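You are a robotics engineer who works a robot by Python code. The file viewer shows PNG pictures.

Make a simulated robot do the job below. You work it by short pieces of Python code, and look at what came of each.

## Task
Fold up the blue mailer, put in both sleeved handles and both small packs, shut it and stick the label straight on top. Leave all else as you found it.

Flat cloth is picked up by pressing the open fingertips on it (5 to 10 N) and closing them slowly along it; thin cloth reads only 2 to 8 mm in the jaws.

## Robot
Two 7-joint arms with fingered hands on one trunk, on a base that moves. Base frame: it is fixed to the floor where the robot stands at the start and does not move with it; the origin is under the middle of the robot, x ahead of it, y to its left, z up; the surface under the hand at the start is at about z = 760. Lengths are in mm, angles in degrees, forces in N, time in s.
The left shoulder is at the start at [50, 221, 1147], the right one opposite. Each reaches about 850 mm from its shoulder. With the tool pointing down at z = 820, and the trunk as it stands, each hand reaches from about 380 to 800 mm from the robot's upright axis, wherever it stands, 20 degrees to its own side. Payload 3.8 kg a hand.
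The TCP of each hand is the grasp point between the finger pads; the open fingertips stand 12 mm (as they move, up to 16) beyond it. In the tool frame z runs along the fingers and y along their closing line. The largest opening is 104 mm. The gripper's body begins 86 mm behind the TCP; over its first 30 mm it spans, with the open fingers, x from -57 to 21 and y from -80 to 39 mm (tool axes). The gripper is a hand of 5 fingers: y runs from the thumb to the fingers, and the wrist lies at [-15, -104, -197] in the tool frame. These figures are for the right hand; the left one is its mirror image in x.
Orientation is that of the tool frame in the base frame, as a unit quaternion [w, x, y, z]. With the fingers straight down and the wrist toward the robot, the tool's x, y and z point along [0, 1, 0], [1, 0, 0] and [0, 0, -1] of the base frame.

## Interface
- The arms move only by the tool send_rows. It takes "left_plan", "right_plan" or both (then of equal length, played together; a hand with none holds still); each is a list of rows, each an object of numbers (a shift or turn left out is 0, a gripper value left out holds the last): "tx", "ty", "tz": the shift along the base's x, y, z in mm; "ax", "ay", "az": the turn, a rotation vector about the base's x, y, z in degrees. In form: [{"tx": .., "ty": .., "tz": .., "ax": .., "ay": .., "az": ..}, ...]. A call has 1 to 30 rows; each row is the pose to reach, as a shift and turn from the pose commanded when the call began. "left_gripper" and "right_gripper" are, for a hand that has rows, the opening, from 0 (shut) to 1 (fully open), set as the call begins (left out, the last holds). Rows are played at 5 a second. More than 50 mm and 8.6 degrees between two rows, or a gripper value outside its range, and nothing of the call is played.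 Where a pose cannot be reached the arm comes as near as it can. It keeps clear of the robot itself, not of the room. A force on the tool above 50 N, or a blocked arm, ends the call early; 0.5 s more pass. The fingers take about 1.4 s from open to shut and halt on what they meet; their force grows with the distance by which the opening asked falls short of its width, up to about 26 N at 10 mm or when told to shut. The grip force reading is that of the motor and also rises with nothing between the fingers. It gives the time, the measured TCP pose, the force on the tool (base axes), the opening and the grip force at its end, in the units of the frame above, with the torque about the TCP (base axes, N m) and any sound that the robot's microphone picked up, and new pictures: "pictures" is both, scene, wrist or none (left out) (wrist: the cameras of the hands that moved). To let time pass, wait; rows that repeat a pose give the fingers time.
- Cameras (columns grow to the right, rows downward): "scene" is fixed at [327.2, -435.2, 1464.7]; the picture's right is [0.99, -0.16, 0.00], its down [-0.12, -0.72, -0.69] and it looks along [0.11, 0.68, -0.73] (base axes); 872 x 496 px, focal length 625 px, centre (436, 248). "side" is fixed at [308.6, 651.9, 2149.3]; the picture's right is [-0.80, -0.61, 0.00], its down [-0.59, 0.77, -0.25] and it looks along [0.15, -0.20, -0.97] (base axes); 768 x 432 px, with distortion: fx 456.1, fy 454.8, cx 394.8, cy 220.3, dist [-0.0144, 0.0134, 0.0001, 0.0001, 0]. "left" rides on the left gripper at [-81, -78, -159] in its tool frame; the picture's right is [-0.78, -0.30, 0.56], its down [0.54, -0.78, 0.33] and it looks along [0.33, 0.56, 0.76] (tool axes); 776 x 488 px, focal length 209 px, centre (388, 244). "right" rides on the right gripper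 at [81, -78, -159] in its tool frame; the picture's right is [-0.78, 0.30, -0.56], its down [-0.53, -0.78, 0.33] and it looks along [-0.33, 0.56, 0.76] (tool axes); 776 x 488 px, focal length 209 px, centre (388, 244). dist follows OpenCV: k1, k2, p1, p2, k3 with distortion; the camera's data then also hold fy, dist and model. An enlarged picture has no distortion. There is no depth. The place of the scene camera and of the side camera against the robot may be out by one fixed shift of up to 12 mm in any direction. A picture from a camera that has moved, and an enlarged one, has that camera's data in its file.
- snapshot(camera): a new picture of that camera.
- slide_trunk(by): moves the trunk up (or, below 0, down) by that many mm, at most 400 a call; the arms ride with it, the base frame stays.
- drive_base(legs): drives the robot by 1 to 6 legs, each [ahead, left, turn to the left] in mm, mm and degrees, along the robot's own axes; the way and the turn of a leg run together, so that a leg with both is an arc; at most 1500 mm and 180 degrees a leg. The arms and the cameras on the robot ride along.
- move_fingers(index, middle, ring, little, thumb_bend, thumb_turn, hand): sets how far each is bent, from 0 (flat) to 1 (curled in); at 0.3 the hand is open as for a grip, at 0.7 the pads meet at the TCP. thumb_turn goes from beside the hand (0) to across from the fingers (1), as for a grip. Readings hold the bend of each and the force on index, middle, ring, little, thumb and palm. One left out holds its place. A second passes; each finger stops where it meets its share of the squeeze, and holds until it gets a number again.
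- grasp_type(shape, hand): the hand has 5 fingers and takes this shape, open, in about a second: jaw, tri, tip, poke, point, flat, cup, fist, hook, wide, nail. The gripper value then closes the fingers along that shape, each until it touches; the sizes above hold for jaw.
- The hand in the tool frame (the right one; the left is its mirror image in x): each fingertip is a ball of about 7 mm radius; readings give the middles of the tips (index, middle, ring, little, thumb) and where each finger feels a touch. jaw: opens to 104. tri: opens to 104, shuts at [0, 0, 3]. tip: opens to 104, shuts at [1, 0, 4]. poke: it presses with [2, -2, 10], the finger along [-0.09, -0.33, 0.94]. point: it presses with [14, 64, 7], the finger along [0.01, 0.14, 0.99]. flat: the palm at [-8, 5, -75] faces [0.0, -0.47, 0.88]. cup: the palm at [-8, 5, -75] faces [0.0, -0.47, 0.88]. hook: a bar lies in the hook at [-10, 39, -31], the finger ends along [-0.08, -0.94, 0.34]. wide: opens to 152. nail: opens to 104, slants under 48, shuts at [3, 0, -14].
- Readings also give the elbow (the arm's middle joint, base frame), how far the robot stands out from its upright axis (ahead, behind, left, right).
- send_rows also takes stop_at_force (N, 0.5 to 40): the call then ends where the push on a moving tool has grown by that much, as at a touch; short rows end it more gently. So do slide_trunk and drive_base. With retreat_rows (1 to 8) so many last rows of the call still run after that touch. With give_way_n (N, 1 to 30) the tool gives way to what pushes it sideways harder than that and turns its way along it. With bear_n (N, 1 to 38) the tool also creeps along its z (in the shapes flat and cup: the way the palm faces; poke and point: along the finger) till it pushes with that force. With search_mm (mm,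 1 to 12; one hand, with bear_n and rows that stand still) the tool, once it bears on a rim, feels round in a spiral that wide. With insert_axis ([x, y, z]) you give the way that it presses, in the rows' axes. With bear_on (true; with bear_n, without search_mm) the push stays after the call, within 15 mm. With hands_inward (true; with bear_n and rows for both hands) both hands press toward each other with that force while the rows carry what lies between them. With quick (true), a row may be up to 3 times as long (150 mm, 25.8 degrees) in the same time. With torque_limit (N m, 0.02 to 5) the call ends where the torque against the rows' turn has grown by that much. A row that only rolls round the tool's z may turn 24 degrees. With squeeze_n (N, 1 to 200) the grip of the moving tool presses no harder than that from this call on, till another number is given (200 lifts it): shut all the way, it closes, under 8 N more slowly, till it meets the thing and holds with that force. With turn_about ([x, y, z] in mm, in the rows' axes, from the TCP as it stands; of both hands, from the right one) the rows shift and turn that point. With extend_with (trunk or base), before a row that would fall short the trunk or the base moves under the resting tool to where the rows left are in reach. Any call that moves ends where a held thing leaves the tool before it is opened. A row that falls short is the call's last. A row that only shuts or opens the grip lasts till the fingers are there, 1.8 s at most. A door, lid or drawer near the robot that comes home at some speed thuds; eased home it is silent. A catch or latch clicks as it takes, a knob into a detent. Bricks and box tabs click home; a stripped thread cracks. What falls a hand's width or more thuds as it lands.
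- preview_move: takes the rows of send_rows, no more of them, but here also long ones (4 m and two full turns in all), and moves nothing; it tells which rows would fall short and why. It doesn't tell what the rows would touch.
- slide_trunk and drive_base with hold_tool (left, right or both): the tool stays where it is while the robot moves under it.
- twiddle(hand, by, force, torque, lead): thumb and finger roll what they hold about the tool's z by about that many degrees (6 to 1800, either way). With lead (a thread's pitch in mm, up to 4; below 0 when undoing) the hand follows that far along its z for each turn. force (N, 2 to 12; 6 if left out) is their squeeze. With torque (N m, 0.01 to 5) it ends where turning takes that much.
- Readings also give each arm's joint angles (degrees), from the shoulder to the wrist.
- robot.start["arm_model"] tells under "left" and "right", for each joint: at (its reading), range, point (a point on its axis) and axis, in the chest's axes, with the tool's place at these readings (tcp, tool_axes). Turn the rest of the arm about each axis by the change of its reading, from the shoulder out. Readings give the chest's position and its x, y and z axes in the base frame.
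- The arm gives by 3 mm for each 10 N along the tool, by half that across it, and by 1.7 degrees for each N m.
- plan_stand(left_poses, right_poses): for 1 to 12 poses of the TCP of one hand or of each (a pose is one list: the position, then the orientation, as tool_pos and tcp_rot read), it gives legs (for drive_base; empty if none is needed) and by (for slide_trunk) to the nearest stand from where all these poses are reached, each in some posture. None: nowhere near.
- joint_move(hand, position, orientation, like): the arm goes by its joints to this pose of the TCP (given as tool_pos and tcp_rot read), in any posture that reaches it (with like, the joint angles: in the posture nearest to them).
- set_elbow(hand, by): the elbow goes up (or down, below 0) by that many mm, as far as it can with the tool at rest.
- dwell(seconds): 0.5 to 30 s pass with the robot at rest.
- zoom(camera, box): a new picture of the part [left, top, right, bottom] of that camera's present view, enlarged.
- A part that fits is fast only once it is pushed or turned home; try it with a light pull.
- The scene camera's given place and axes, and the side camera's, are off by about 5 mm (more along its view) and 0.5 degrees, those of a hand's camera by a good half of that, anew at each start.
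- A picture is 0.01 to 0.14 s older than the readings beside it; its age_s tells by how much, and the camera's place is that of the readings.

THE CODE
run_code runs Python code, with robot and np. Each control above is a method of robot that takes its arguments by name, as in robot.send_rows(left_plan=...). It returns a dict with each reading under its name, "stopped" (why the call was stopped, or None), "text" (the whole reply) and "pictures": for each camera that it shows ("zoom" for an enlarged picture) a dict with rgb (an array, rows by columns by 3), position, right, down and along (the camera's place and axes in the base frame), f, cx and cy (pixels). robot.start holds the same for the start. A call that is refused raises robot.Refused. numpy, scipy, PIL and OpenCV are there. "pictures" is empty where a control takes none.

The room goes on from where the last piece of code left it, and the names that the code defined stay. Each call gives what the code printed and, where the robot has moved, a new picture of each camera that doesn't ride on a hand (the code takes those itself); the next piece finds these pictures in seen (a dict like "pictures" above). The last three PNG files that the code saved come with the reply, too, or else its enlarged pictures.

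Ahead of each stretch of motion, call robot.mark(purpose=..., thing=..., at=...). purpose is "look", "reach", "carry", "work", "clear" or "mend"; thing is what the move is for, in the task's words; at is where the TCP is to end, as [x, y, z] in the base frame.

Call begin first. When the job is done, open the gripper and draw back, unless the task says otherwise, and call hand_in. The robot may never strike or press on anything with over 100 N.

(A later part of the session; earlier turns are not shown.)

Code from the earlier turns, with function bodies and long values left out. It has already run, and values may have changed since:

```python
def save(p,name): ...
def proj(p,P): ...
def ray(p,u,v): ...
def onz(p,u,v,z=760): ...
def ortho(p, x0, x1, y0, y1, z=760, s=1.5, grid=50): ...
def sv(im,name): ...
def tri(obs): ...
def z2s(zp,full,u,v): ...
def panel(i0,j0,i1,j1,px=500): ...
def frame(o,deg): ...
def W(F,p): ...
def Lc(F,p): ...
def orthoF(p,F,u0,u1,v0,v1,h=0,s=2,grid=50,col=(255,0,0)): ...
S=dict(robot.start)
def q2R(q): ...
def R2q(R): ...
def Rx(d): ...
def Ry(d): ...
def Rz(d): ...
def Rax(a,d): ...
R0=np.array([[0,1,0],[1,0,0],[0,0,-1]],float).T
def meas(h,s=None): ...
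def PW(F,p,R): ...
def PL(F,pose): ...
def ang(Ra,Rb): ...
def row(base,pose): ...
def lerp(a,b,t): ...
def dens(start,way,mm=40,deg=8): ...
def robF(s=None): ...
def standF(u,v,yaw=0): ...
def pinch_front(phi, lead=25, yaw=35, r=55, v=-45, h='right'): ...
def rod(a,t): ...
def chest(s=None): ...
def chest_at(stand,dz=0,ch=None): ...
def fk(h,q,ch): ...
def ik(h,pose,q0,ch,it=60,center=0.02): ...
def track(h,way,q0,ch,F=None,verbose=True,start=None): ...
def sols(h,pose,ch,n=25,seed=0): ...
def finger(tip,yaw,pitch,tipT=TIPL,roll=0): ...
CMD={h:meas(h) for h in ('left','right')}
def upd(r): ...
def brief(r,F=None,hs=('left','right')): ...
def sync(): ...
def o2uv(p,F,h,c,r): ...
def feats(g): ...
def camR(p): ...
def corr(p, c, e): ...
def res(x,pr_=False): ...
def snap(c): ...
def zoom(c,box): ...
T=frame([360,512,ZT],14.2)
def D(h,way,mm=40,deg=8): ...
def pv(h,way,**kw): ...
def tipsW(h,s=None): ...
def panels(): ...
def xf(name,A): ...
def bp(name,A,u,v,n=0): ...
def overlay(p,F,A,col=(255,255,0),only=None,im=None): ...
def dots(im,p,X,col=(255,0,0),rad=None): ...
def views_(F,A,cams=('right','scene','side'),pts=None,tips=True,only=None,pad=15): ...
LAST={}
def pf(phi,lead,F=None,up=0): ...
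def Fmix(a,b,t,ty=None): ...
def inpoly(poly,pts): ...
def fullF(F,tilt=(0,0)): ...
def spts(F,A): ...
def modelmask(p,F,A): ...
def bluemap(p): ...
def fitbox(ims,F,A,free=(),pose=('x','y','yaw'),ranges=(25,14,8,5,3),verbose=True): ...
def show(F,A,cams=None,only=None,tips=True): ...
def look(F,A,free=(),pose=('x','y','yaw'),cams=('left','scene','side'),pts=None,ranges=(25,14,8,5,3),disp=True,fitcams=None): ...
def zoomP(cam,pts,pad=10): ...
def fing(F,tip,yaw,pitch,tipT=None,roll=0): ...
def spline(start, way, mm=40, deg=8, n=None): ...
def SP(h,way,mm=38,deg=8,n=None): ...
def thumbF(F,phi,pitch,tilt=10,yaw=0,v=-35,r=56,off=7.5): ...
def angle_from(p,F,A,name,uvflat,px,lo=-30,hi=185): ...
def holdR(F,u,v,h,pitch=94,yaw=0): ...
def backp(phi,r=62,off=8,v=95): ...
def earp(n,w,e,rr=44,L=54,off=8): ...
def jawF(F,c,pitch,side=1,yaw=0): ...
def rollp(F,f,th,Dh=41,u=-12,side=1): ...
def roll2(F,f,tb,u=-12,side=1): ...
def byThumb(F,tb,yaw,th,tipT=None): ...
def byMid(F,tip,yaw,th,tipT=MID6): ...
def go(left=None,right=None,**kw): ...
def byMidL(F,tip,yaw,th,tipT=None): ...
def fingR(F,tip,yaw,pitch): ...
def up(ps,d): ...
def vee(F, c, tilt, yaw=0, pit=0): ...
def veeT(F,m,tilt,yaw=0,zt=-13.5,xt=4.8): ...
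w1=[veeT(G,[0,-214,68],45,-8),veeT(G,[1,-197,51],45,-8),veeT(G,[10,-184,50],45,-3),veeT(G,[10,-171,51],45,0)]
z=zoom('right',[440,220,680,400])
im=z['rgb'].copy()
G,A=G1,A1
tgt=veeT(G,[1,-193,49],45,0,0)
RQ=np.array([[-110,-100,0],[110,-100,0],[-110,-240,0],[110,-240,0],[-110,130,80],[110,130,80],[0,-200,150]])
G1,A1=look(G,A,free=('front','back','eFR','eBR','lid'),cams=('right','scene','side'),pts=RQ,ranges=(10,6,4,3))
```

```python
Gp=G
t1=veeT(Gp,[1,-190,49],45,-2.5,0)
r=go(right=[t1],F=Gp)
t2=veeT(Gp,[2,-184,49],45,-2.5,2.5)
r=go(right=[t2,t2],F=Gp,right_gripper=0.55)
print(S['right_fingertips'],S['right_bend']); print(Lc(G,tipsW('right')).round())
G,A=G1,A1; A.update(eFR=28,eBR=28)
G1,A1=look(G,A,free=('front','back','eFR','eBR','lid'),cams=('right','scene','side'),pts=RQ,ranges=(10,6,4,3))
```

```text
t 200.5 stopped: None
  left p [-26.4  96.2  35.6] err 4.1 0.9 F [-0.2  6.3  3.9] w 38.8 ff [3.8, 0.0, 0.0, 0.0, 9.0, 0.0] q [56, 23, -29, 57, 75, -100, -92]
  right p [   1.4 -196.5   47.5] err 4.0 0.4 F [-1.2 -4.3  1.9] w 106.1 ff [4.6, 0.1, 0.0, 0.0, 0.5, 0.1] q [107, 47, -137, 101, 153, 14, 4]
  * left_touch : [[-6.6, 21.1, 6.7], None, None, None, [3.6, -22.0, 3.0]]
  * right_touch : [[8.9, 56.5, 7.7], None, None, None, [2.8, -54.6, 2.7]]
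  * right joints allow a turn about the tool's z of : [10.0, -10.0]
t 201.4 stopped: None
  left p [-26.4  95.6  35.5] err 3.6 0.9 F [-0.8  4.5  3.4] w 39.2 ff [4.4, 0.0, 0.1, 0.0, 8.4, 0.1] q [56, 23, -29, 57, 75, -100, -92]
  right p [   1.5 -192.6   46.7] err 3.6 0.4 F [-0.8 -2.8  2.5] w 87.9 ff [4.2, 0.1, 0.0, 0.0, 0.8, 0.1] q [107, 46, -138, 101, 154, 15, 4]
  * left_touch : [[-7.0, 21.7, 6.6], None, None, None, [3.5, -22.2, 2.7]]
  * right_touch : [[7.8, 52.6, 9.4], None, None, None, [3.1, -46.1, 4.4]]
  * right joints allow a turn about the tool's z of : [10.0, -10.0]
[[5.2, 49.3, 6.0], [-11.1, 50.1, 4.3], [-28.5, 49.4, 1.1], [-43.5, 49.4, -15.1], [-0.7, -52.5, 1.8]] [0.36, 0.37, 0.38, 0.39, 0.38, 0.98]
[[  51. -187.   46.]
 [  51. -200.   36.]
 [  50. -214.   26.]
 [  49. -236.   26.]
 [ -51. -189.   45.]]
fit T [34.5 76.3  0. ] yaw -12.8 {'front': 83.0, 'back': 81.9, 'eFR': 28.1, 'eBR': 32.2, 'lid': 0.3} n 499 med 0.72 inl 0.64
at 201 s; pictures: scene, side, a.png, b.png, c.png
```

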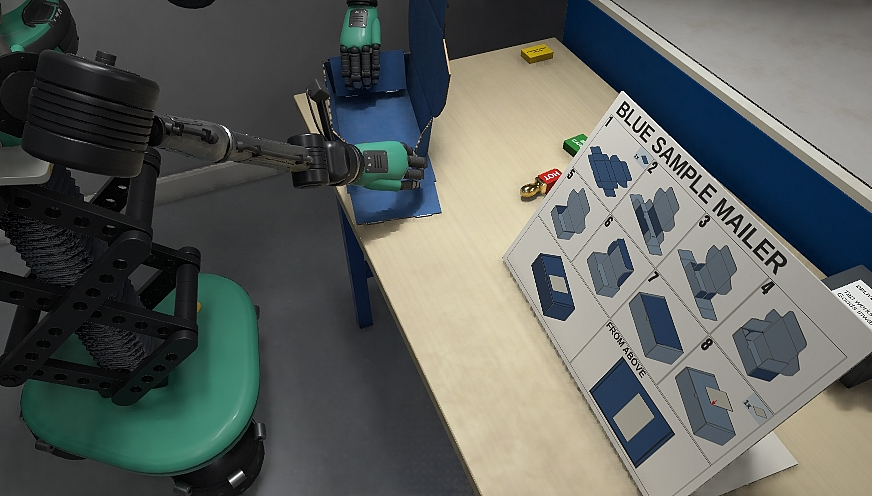

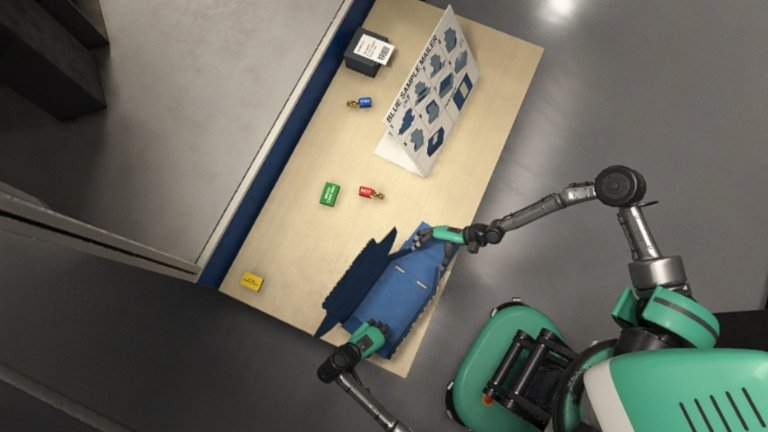

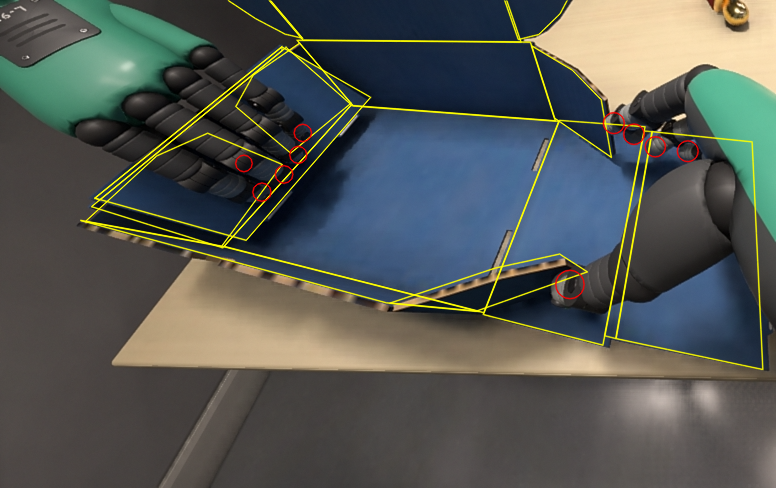

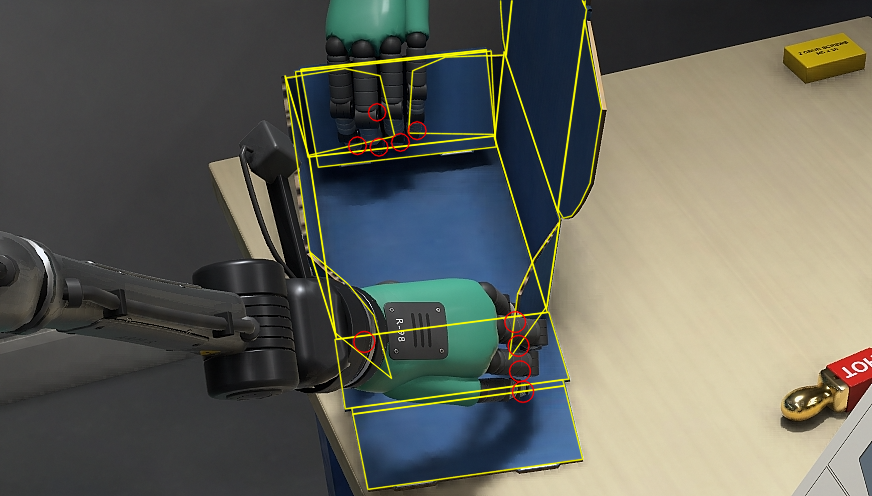

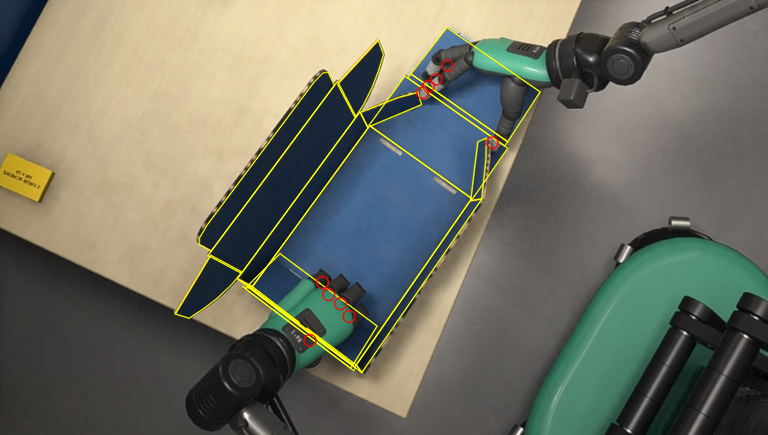

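```python
G,A=G1,A1
TH=np.array(S['right_fingertips'][4])
def veeTh(F,tb,tilt,yaw,pit=0,th=None):
    R=Rz(yaw)@Rx(tilt)@Ry(pit)@R0
    return PW(F,np.array(tb,float)-R@(TH if th is None else th),R)
pc,Rc=PL(G,CMD['right']); tb=pc+Rc@TH; print('cmd thumb',tb.round(1),'meas',Lc(G,tipsW('right')).round(1)[[0,4]])
robot.mark(purpose='mend',thing='back right ear of the blue mailer',at=[float(x) for x in CMD['right'][0]])
a=veeTh(G,tb+[-2,1,0],45,-10)
r=go(right=[a],F=G)
r=upd(robot.move_fingers(index=0.04,middle=0.08,ring=0.1,little=0.05,hand='right')); brief(r,G)
print(S['right_fingertips']); print(Lc(G,tipsW('right')).round())
A.update(eBR=4)
G1,A1=look(G,A,free=('front','back','eFR','eBR','lid'),cams=('right','scene','side'),pts=RQ,ranges=(10,6,4,3))
print(Lc(G1,tipsW('right')).round())
```

```text
cmd thumb [ -59.2 -180.6   45.6] meas [[  43.4 -184.7   46.1]
 [ -58.6 -183.9   45. ]]
t 202.1 stopped: None
  left p [-26.4  99.5  36. ] err 2.9 0.7 F [1.1 2.1 2.9] w 38.4 ff [5.0, 0.1, 0.0, 0.0, 6.9, 0.0] q [56, 23, -29, 57, 75, -100, -92]
  right p [  -8.8 -191.4   47. ] err 2.1 0.7 F [ 0.4 -0.   0.1] w 84.9 ff [0.9, 0.1, 0.0, 0.0, 1.0, 0.1] q [110, 45, -142, 105, 160, 22, 3]
  * left_touch : [[-7.3, 21.7, 5.8], None, None, None, [5.4, -20.2, 1.8]]
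  * right_touch : [[8.9, 46.5, 12.3], None, None, None, [3.5, -46.3, 5.5]]
  * right joints allow a turn about the tool's z of : [0.0, -20.0]
t 203.4 stopped: None
  left p [-26.2  99.   35.9] err 2.5 0.7 F [0.2 1.7 2.8] w 38.3 ff [5.3, 0.0, 0.0, 0.1, 6.6, 0.0] q [56, 23, -29, 57, 75, -100, -92]
  right p [  -8.9 -191.5   46.7] err 2.2 0.7 F [-1.  -0.8 -0.7] w 95.6 ff [0.0, 0.1, 0.0, 0.1, 0.8, 0.0] q [110, 45, -142, 105, 160, 22, 3]
  * left_mean force : [0.38, 1.23, 3.0]
  * left_touch : [[-6.8, 21.5, 5.7], None, None, None, [4.6, -18.5, 1.3]]
  * right_mean force : [-0.5, -0.41, -0.05]
  * right_touch : [None, None, None, None, [3.2, -44.7, 6.1]]
[[7.7, 59.8, 1.8], [-10.9, 64.7, 2.2], [-29.4, 62.0, -2.9], [-44.1, 49.4, -14.1], [-0.6, -50.9, 3.0]]
[[  51. -195.   51.]
 [  54. -208.   37.]
 [  49. -224.   28.]
 [  33. -240.   25.]
 [ -59. -182.   44.]]
fit T [32.8 72.5  0. ] yaw -13.8 {'front': 82.9, 'back': 82.2, 'eFR': 31.2, 'eBR': 13.1, 'lid': 0.1} n 502 med 0.81 inl 0.6
[[  55. -189.   51.]
 [  58. -203.   37.]
 [  53. -219.   28.]
 [  38. -235.   25.]
 [ -55. -178.   44.]]
at 203 s; pictures: scene, side, a.png, b.png, c.png
```

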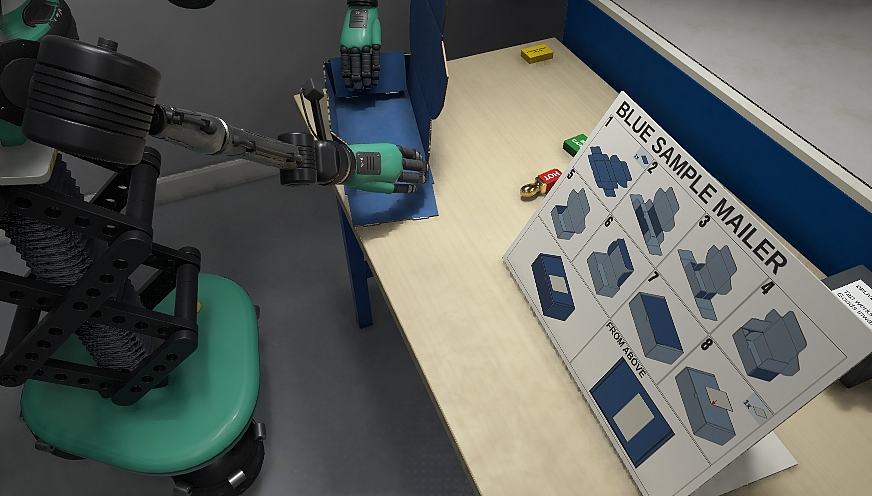

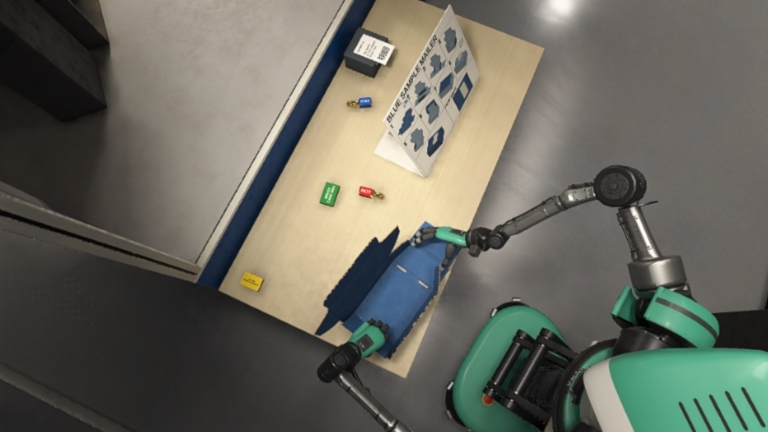

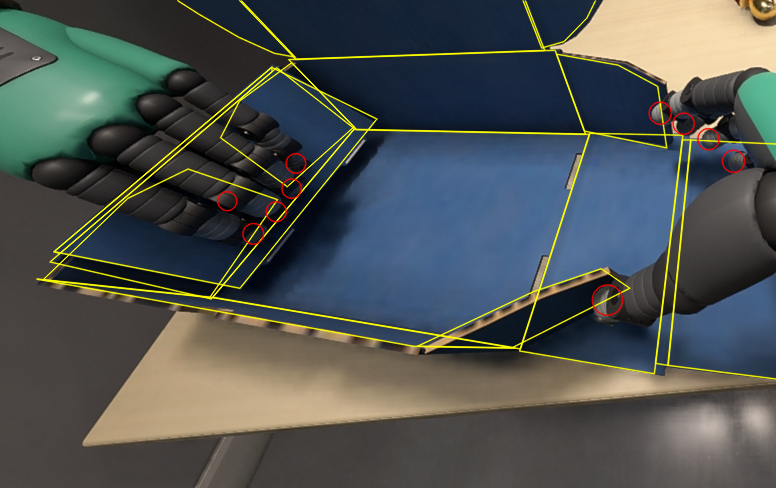

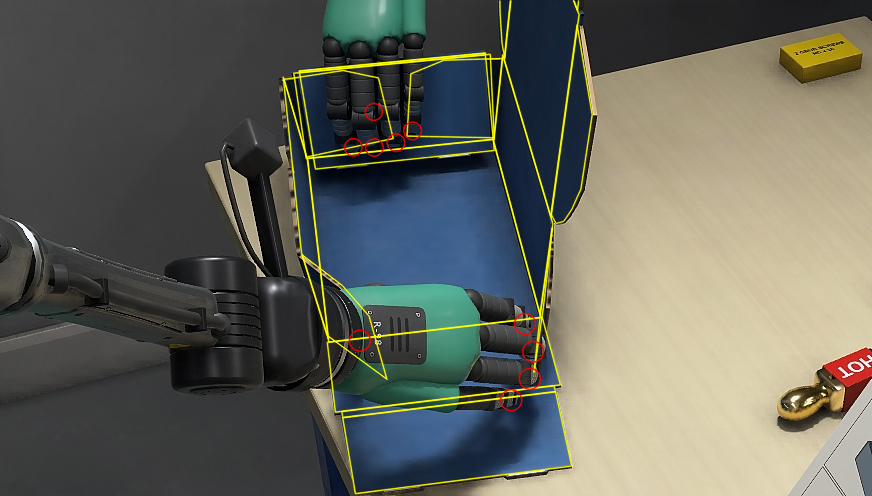

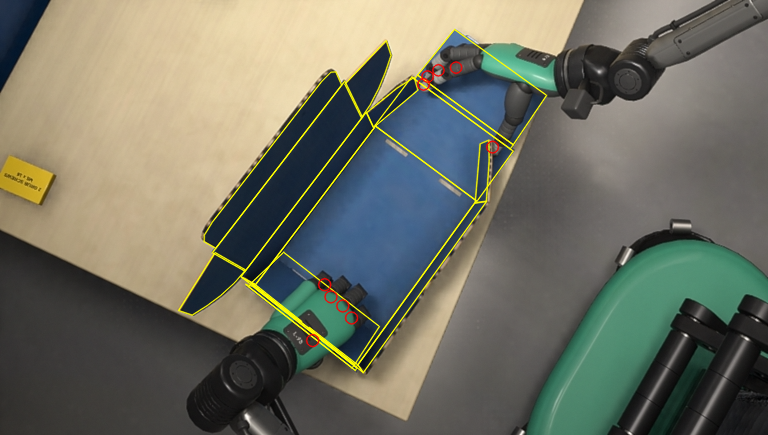

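```python
s=robot.snapshot(camera='right'); print([k for k in s if k!='pictures']); print(s['text'][:1500])
print(r['text'])
z=zoom('right',[380,150,560,300]); sv(z['rgb'],'a.png')
```

```text
['stopped', 'text', 'taken']
taken
time_s: 203.4
left_tool_pos: [346.0, 692.8, 797.9]
left_tcp_rot: [0.014, 0.993, -0.117, -0.004]
left_force: [0.2, 1.7, 2.8]
left_mean force: [0.38, 1.23, 3.0]
left_ft_torque: [-0.01, -0.01, 0.18]
left_width: 38.3
left_grip_force: 9.4
left_shape: jaw
left_bend: [0.56, 0.56, 0.59, 0.57, 0.56, 1.0]
left_finger forces: [5.3, 0.0, 0.0, 0.1, 6.6, 0.0]
left_fingertips: [[-5.9, 25.4, 4.2], [11.0, 26.1, 3.3], [27.6, 22.1, 0.8], [42.2, 25.6, -12.0], [2.9, -24.9, 1.1]]
left_touch: [[-6.8, 21.5, 5.7], -, -, -, [4.6, -18.5, 1.3]]
left_joint angles: [56.5, 22.8, -29.1, 56.7, 75.2, -99.8, -92.3]
left_elbow: [59.7, 808.4, 980.1]
right_tool_pos: [370.6, 402.8, 808.7]
right_tcp_rot: [-0.253, 0.696, 0.606, 0.29]
right_force: [-1.0, -0.8, -0.7]
right_mean force: [-0.5, -0.41, -0.05]
right_ft_torque: [0.0, 0.0, 0.05]
right_width: 95.6
right_grip_force: 1.0
right_shape: fingers
right_bend: [0.31, 0.27, 0.28, 0.39, 0.36, 0.99]
right_finger forces: [0.0, 0.1, 0.0, 0.1, 0.8, 0.0]
right_fingertips: [[7.7, 59.8, 1.8], [-10.9, 64.7, 2.2], [-29.4, 62.0, -2.9], [-44.1, 49.4, -14.1], [-0.6, -50.9, 3.0]]
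right_touch: [-, -, -, -, [3.2, -44.7, 6.1]]
right_joint angles: [109.8, 44.8, -141.7, 104.6, 159.6, 22.1, 3.3]
right_elbow: [107.4, 74.7, 1164.7]
trunk travel left (down, up): [-225.0, 232.0]
robot x, y, heading: [-191.8, 473.1, 3.9]
stands out: [650.0, 375.0, 392.0, 494.0]
chest position: [-181.9, 470.5, 1151.0]
chest axes: [[0.9874, 0.0683, -0.143], [-0.069, 0.9976, 0.0], [0.1427, 0.0098, 0.9897]]
at 203 s; pictures: a.png
```

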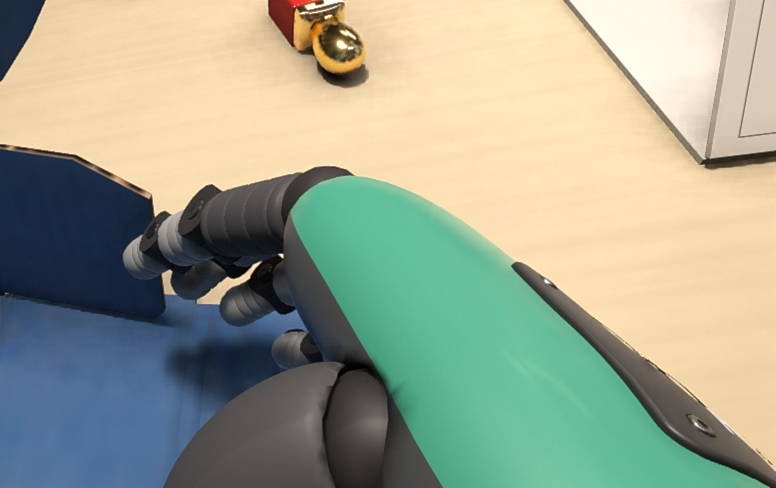

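```python
G,A=G1,A1
pc,Rc=PL(G,CMD['right'])
a=PW(G,pc+[2,-8,1],Rc)
b=veeT(G,[3,-204,55],45,-4)
c=veeT(G,[3,-190,51],45,0); d=veeT(G,[3,-178,51],45,0)
r=go(right=[a,a,lerp(a,b,0.6),b,c,d],F=G,right_gripper=1.0,squeeze_n=14)
print(S['right_shape'],S['right_fingertips']); print(Lc(G,tipsW('right')).round())
A.update(eFR=24,eBR=22)
G1,A1=look(G,A,free=('front','back','eFR','eBR','lid'),cams=('right','scene','side'),pts=RQ,ranges=(10,6,4,3))
print(Lc(G1,tipsW('right')).round())
```

```text
t 205.1 stopped: None
  left p [-27.7 102.7  35.5] err 2.8 0.6 F [0.8 1.  2.8] w 35.7 ff [4.2, 0.3, 0.0, 0.0, 5.7, 0.1] q [56, 23, -29, 56, 75, -100, -92]
  right p [   1.9 -175.6   37.1] err 3.8 0.7 F [-0.6 -2.   0.3] w 151.6 ff [0.0, 0.0, 0.0, 0.1, 1.4, 0.1] q [102, 46, -133, 97, 148, 10, 5]
  * left_touch : [[-7.7, 21.3, 5.2], [9.8, 18.9, 5.6], None, None, [7.1, -18.1, 1.4]]
  * right_touch : [None, None, None, None, [4.0, -81.1, -11.2]]
  * right joints allow a turn about the tool's z of : [10.0, -10.0]
wide [[6.1, 82.2, -13.6], [-11.3, 83.2, -13.0], [-27.3, 83.5, -18.0], [-45.6, 77.4, -38.1], [-1.1, -83.7, -15.5]]
[[  84. -180.   51.]
 [  85. -192.   38.]
 [  86. -207.   30.]
 [  80. -234.   31.]
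 [ -82. -188.   48.]]
fit T [30.1 71.7  0. ] yaw -17.1 {'front': 78.9, 'back': 81.5, 'eFR': 66.7, 'eBR': 22.4, 'lid': 3.6} n 198 med 1.37 inl 0.44
[[  97. -173.   51.]
 [  99. -185.   38.]
 [ 100. -200.   30.]
 [  96. -227.   31.]
 [ -68. -191.   48.]]
at 205 s; pictures: scene, side, a.png, b.png, c.png
```

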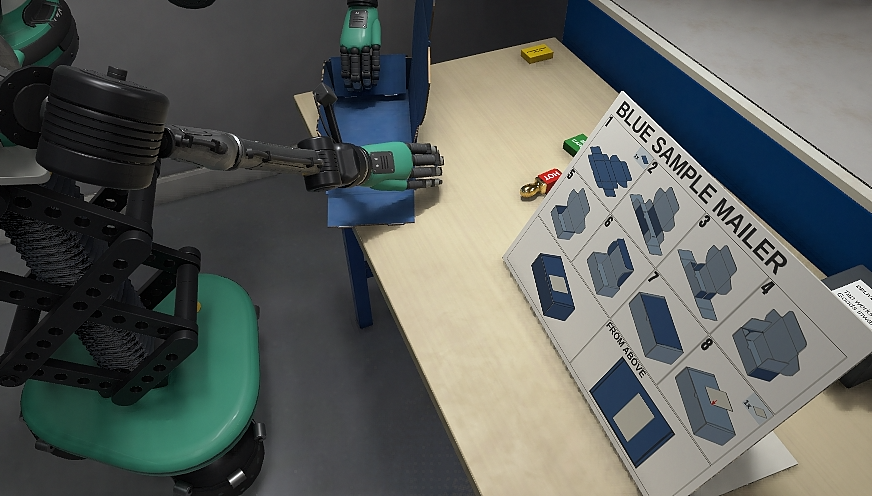

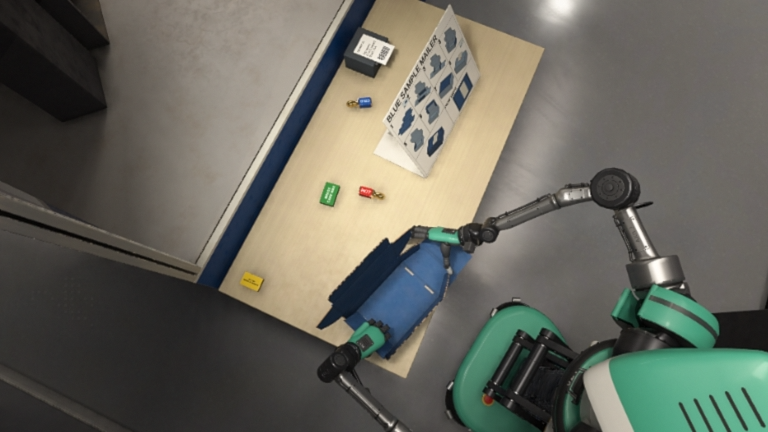

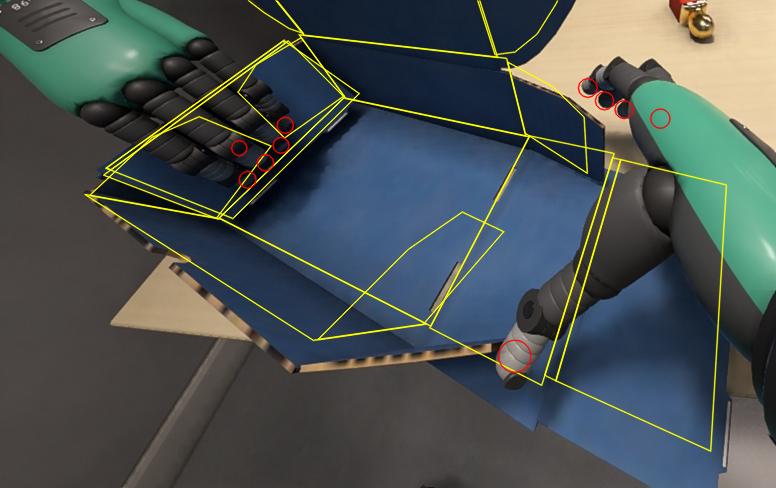

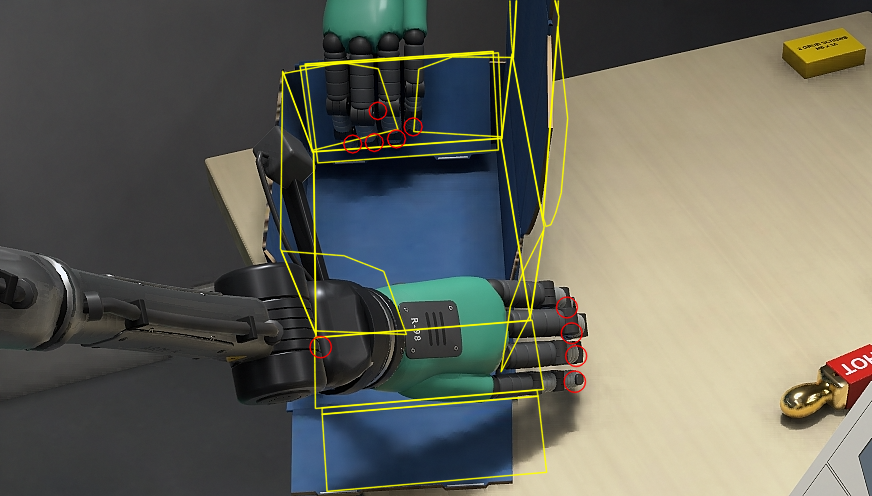

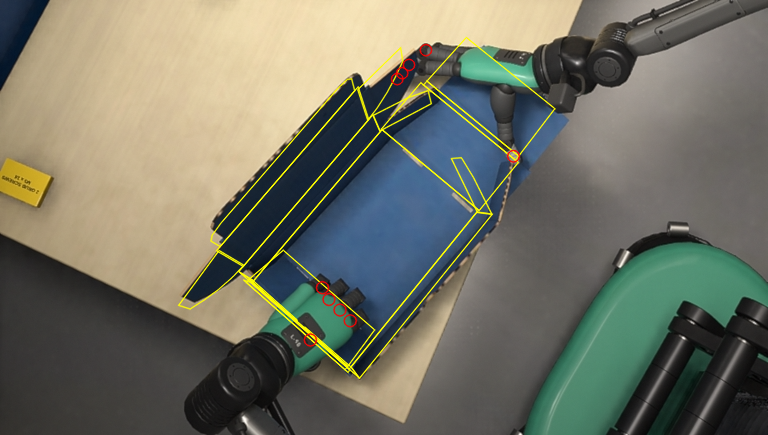

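```python
G1=frame(W(T,np.array([17,72,0])),T['deg']-21.5)
A1=dict(A); A1.update(front=83,back=82,eFR=28,eBR=12,lid=0)
G1,A1=fitbox([LAST['scene'],LAST['side'],LAST['right']],G1,A1,('front','back','eFR','eBR','lid'),('x','y','yaw'),(12,8,5,4,3))
show(G1,A1,('right','side'))
z=zoom('right',[300,230,440,340]); im=z['rgb'].copy(); dots(im,z,tipsW('right'),rad=7); sv(im,'c.png')
print(Lc(G1,tipsW('right')).round()); print(Lc(G1,tipsW('left')).round())
for n in ('eFR','eBR'):
    t=1 if n[1]=='B' else -1
    print(n,[bp(n,A1,t*uu,-vv).round().tolist() for (uu,vv) in ((110,189.5),(135.5,189.5),(148,164))])
```

```text
fit T [20.9 71.5  0. ] yaw -20.1 {'front': 83.2, 'back': 82.5, 'eFR': 27.3, 'eBR': 8.6, 'lid': -0.3} n 477 med 0.93 inl 0.55
[[ 114. -165.   51.]
 [ 116. -176.   38.]
 [ 118. -191.   30.]
 [ 116. -219.   31.]
 [ -50. -191.   48.]]
[[-38.  79.  32.]
 [-21.  78.  33.]
 [ -3.  79.  35.]
 [ 11.  74.  48.]
 [-19. 126.  32.]]
eFR [[-48.0, -181.0, 38.0], [-51.0, -181.0, 63.0], [-64.0, -159.0, 75.0]]
eBR [[70.0, -189.0, 36.0], [74.0, -189.0, 61.0], [79.0, -163.0, 73.0]]
at 205 s; pictures: a.png, b.png, c.png
```

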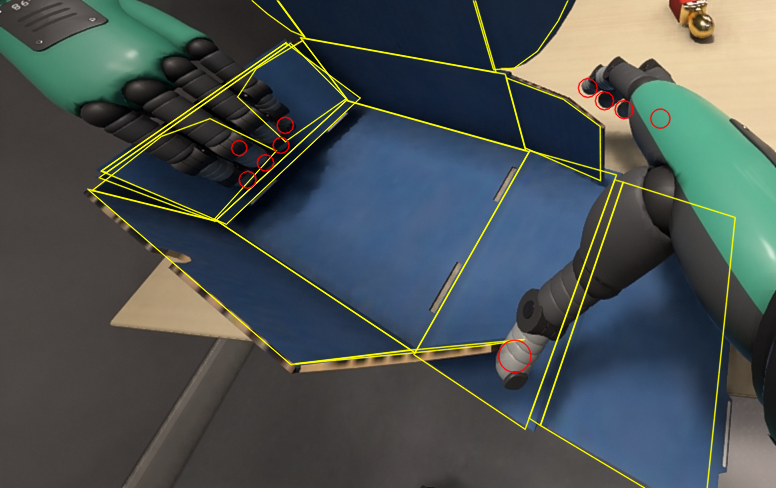

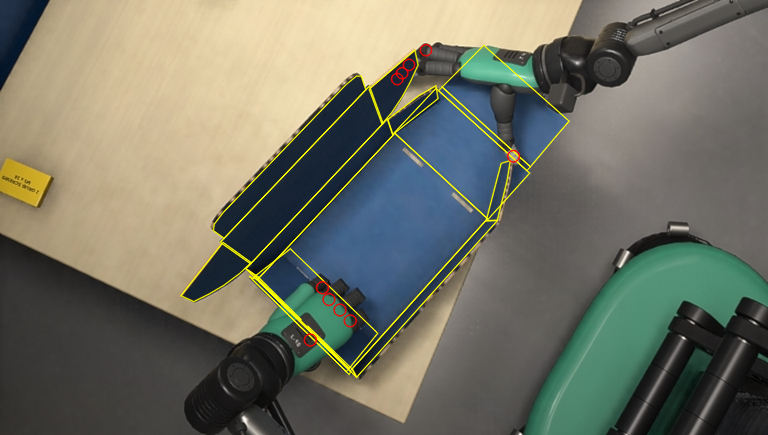

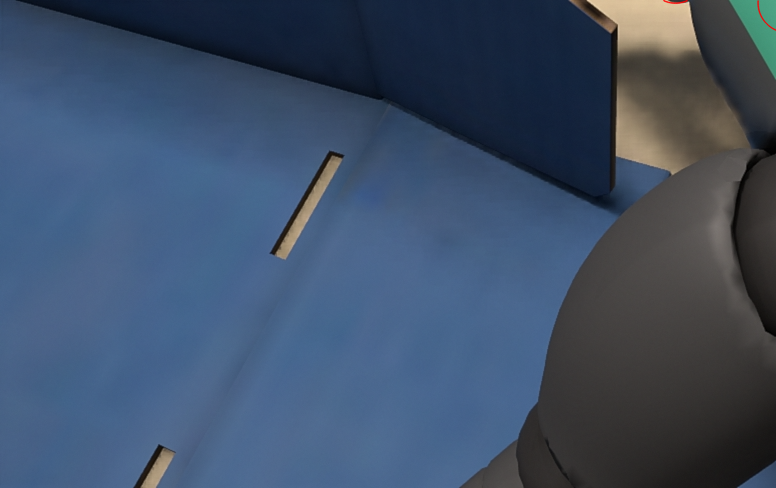

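```python
G,A=G1,A1
TH=np.array([0.5,-82.5,-13.5])
pc,Rc=PL(G,CMD['right']); print('cmd thumb',(pc+Rc@TH).round(1))
way=[veeTh(G,[-51,-199,49],45,3),veeTh(G,[-64,-203,49],45,-1),veeTh(G,[-77,-198,49],45,-3),veeTh(G,[-76,-184,49],45,-2),veeTh(G,[-76,-171,49],45,-1)]
o,wst=track('right',way,S['right_joint angles'],chest(),G)
robot.mark(purpose='reach',thing='right ears of the blue mailer',at=[float(x) for x in way[-1][0]])
r=go(right=way,F=G)
print(S['right_shape'],S['right_fingertips']); print(Lc(G,tipsW('right')).round())
A.update(eFR=28,eBR=22)
G1,A1=look(G,A,free=('front','back','eFR','eBR','lid'),cams=('right','scene','side'),pts=RQ,ranges=(12,8,5,4,3))
print(Lc(G1,tipsW('right')).round())
```

```text
cmd thumb [ -49.5 -183.7   48. ]
[ 106   46 -138  100  149   15    8] err 0 0 worst 0 elbow [-205. -538.  391.] wrist [ -66. -341.  168.]
[ 109   47 -142  105  155   21    5] err 0 0 worst 0 elbow [-209. -544.  400.] wrist [ -88. -343.  168.]
[ 109   48 -142  109  160   25    1] err 0 0 worst 0 elbow [-211. -547.  400.] wrist [-106. -338.  168.]
[ 108   46 -141  107  161   25    0] err 0 0 worst 0 elbow [-205. -537.  397.] wrist [-103. -324.  168.]
[ 108   43 -140  106  162   25    0] err 0 0 worst 0 elbow [-198. -526.  398.] wrist [-100. -311.  168.]
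t 206.6 stopped: None
  left p [-27.9 103.4  34.6] err 3.1 0.8 F [-0.   3.1  3.9] w 34.1 ff [4.6, 0.2, 0.0, 0.1, 7.1, 0.0] q [57, 23, -29, 56, 75, -100, -93]
  right p [   7.6 -167.    38.5] err 3.9 0.7 F [-0.1 -2.8  0.9] w 151.6 ff [0.0, 0.0, 0.0, 0.0, 2.4, 0.0] q [109, 43, -142, 106, 159, 24, 3]
  * left_touch : [[-6.4, 18.8, 6.1], None, None, None, [5.1, -17.5, 2.1]]
  * right_touch : [None, None, None, None, [3.2, -65.1, -21.1]]
  * right joints allow a turn about the tool's z of : [0.0, -20.0]
wide [[6.1, 82.2, -13.6], [-11.3, 83.2, -13.0], [-27.3, 83.5, -18.0], [-45.6, 77.4, -38.1], [-0.9, -83.9, -15.4]]
[[  90. -173.   52.]
 [  91. -185.   39.]
 [  91. -200.   31.]
 [  84. -227.   32.]
 [ -76. -178.   49.]]
fit T [25.  68.6  0. ] yaw -22.8 {'front': 74.2, 'back': 91.1, 'eFR': 35.3, 'eBR': 10.9, 'lid': -8.9} n 401 med 0.8 inl 0.58
[[  93. -168.   52.]
 [  94. -179.   39.]
 [  95. -194.   31.]
 [  90. -222.   32.]
 [ -73. -180.   49.]]
at 207 s; pictures: scene, side, a.png, b.png, c.png
```

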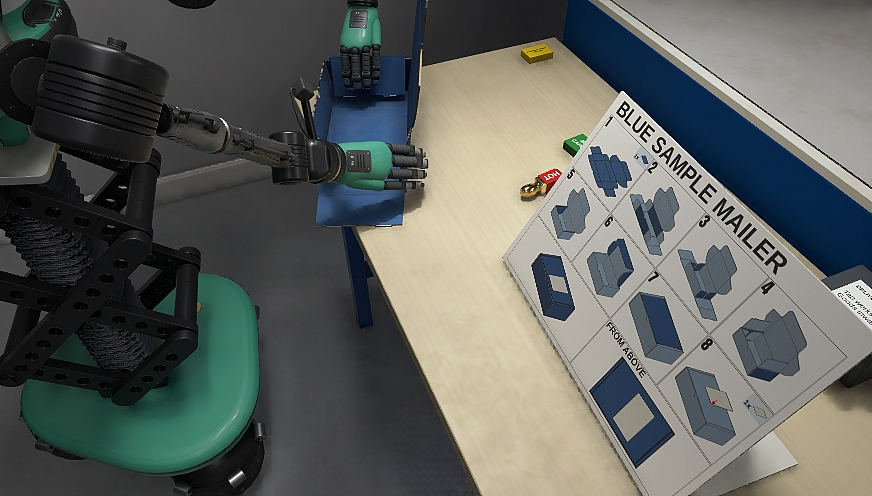

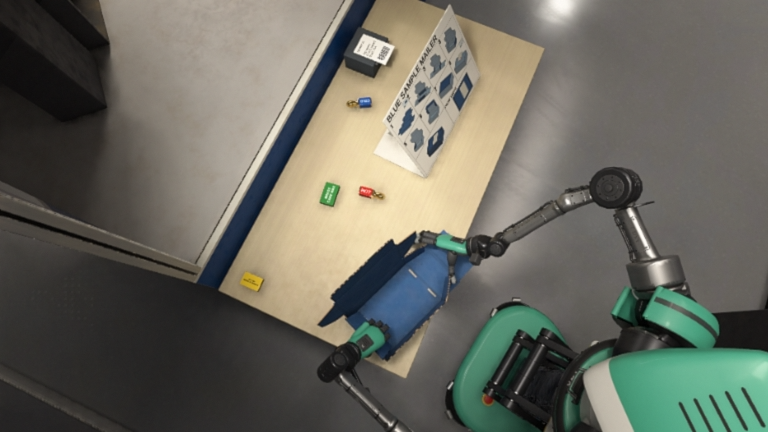

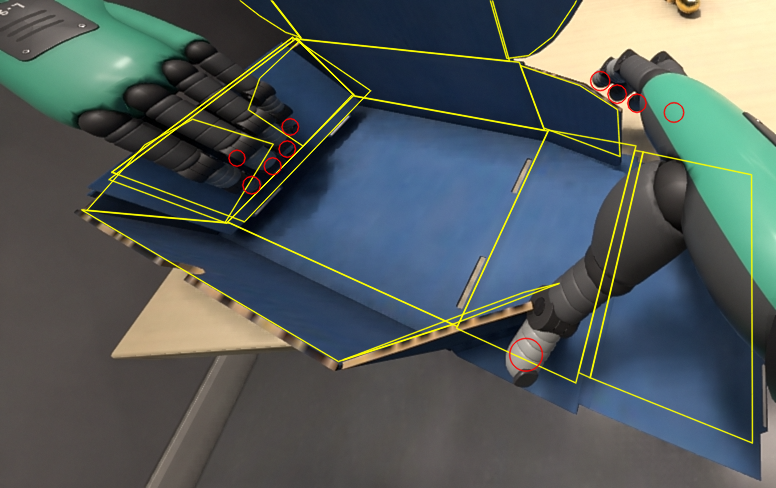

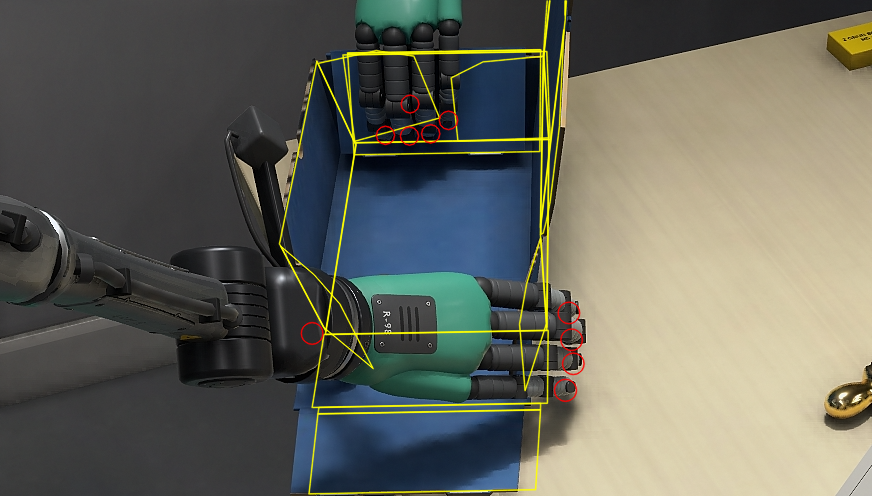

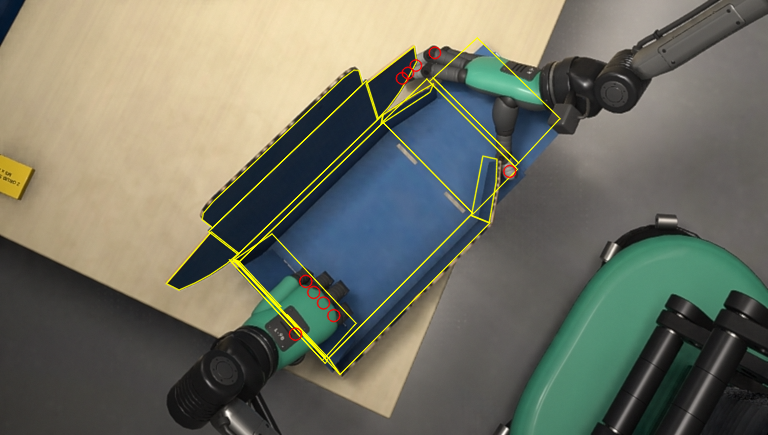

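```python
def refit(G,A,free,cams=('scene','side','right'),ranges=(8,5,4,3),tries=((0,0,0),)):
    best=None
    for du,dv,dy in tries:
        Gi=frame(W(G,np.array([du,dv,0.])),G['deg']+dy)
        g,a=fitbox([LAST[c] for c in cams],Gi,dict(A),free,('x','y','yaw'),ranges)
    return g,a
A1=dict(A); A1.update(front=83,back=82,eFR=35,eBR=9,lid=0)
G1=frame(W(T,np.array([14,73,0])),T['deg']-23.0)
G1,A1=fitbox([LAST['scene'],LAST['side'],LAST['right']],G1,A1,('eFR','eBR'),('x','y','yaw'),(10,6,4))
G1,A1=fitbox([LAST['scene'],LAST['side'],LAST['right']],G1,A1,('front','back','eFR','eBR','lid'),('x','y','yaw'),(4,3))
show(G1,A1,('right','side'))
print(Lc(G1,tipsW('right')).round()); print(Lc(G1,tipsW('left')).round())
for n in ('eFR','eBR'):
    t=1 if n[1]=='B' else -1
    print(n,[bp(n,A1,t*uu,-vv).round().tolist() for (uu,vv) in ((110,189.5),(135.5,189.5),(148,164))])
```

```text
fit T [14.5 73.2  0. ] yaw -22.9 {'eFR': 36.5, 'eBR': 12.8} n 487 med 1.19 inl 0.51
fit T [14.5 73.2  0. ] yaw -22.9 {'front': 83.3, 'back': 82.4, 'eFR': 34.4, 'eBR': 11.9, 'lid': -0.1} n 477 med 0.77 inl 0.59
[[ 105. -168.   52.]
 [ 106. -179.   39.]
 [ 107. -194.   31.]
 [ 102. -222.   32.]
 [ -61. -180.   49.]]
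[[-35.  80.  33.]
 [-17.  78.  32.]
 [ -1.  78.  34.]
 [ 14.  76.  47.]
 [-20. 125.  32.]]
eFR [[-40.0, -177.0, 39.0], [-43.0, -177.0, 64.0], [-59.0, -156.0, 75.0]]
eBR [[66.0, -188.0, 36.0], [70.0, -188.0, 61.0], [76.0, -163.0, 73.0]]
at 207 s; pictures: a.png, b.png
```

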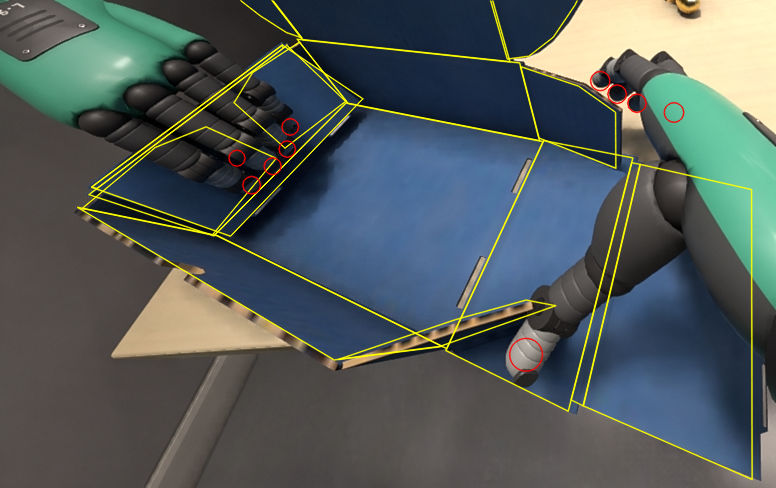

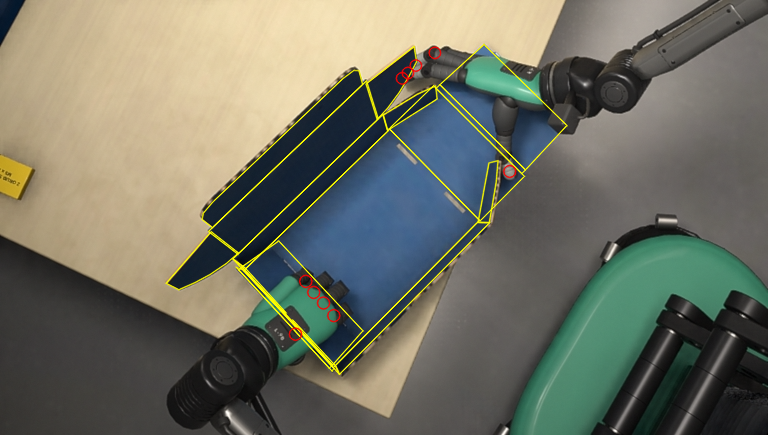

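```python
G,A=G1,A1
t1=veeT(G,[17,-175,51],45,3,-7); t2=veeT(G,[10,-168,51],45,2,0); t3=veeT(G,[6,-158,53],45,1.5,0)
o,wst=track('right',[t1,t2,t3,veeT(G,[1,-138,55],45,1,0),veeT(G,[0,-70,42],45,3,4),veeT(G,[0,-70,42],55,3,4)],S['right_joint angles'],chest(),G)
robot.mark(purpose='work',thing='right ears of the blue mailer',at=[float(x) for x in t3[0]])
r=go(right=[t1,t2,t3],F=G,right_gripper=0.74)
print(S['right_fingertips']); print(Lc(G,tipsW('right')).round())
def look2(G,A,free,cams=('right','scene','side'),pts=None,disp=True,r0=(12,7,4)):
    for c in cams: LAST[c]=zoomP(c,W(G,pts if pts is not None else RQ),15)
    ims=[LAST[c] for c in cams]
    f0=tuple(f for f in free if f not in('front','back','lid'))
    g,a=fitbox(ims,G,dict(A),f0,('x','y','yaw'),r0,verbose=False)
    g,a=fitbox(ims,g,a,free,('x','y','yaw'),(5,4,3))
    if disp: show(g,a,cams[:3])
    return g,a
A.update(eFR=42,eBR=32)
G1,A1=look2(G,A,('front','back','eFR','eBR','lid'))
print(Lc(G1,tipsW('right')).round())
```

```text
[ 109   45 -142  108  159   24    1] err 0 0 worst 0 elbow [-172. -546.  402.] wrist [ -81. -329.  172.]
[ 110   46 -142  110  162   26   -1] err 0 0 worst 0 elbow [-173. -547.  405.] wrist [ -90. -325.  176.]
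[ 113   42 -145  111  162   29    3] err 0 0 worst 0 elbow [-165. -531.  417.] wrist [ -95. -314.  178.]
[ 112   38 -145  111  162   31    6] err 2 1 worst 5 elbow [-158. -513.  418.] wrist [-101. -297.  176.]
[ 110   24 -145  103  162   33   15] err 3 2 worst 10 elbow [-139. -444.  416.] wrist [ -93. -240.  162.]
[  99   34 -133  102  153   32   14] err 0 0 worst 10 elbow [-147. -488.  365.] wrist [ -96. -251.  141.]
t 207.7 stopped: None
  left p [-26.3 102.4  34.6] err 3.0 0.8 F [0.5 0.5 1.7] w 33.8 ff [4.7, 0.2, 0.1, 0.0, 6.0, 0.0] q [57, 23, -29, 56, 75, -100, -93]
  right p [   7.1 -165.2   50.2] err 4.3 0.2 F [ 0.2 -0.9  0.4] w 127.8 ff [1.1, 0.0, 0.0, 0.0, 0.8, 0.0] q [112, 44, -144, 111, 162, 28, 1]
  * left_touch : [[-7.0, 19.4, 6.8], None, None, None, [4.5, -16.4, 2.0]]
  * right_touch : [[7.9, 62.3, -1.7], None, None, None, [-0.7, -58.2, -20.4]]
  * right joints allow a turn about the tool's z of : [0.0, -20.0]
[[5.9, 66.9, -3.1], [-10.9, 69.2, -2.4], [-26.6, 66.0, -3.5], [-44.1, 63.9, -23.7], [0.8, -72.1, -5.1]]
[[  74. -161.   56.]
 [  77. -173.   44.]
 [  74. -184.   34.]
 [  72. -211.   36.]
 [ -65. -170.   54.]]
fit T [14.2 72.2  0. ] yaw -22.6 {'front': 83.5, 'back': 82.1, 'eFR': 181.6, 'eBR': 28.5, 'lid': 0.4} n 498 med 0.76 inl 0.59
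[[  73. -161.   56.]
 [  76. -172.   44.]
 [  73. -184.   34.]
 [  71. -211.   36.]
 [ -66. -169.   54.]]
at 208 s; pictures: scene, side, a.png, b.png, c.png
```

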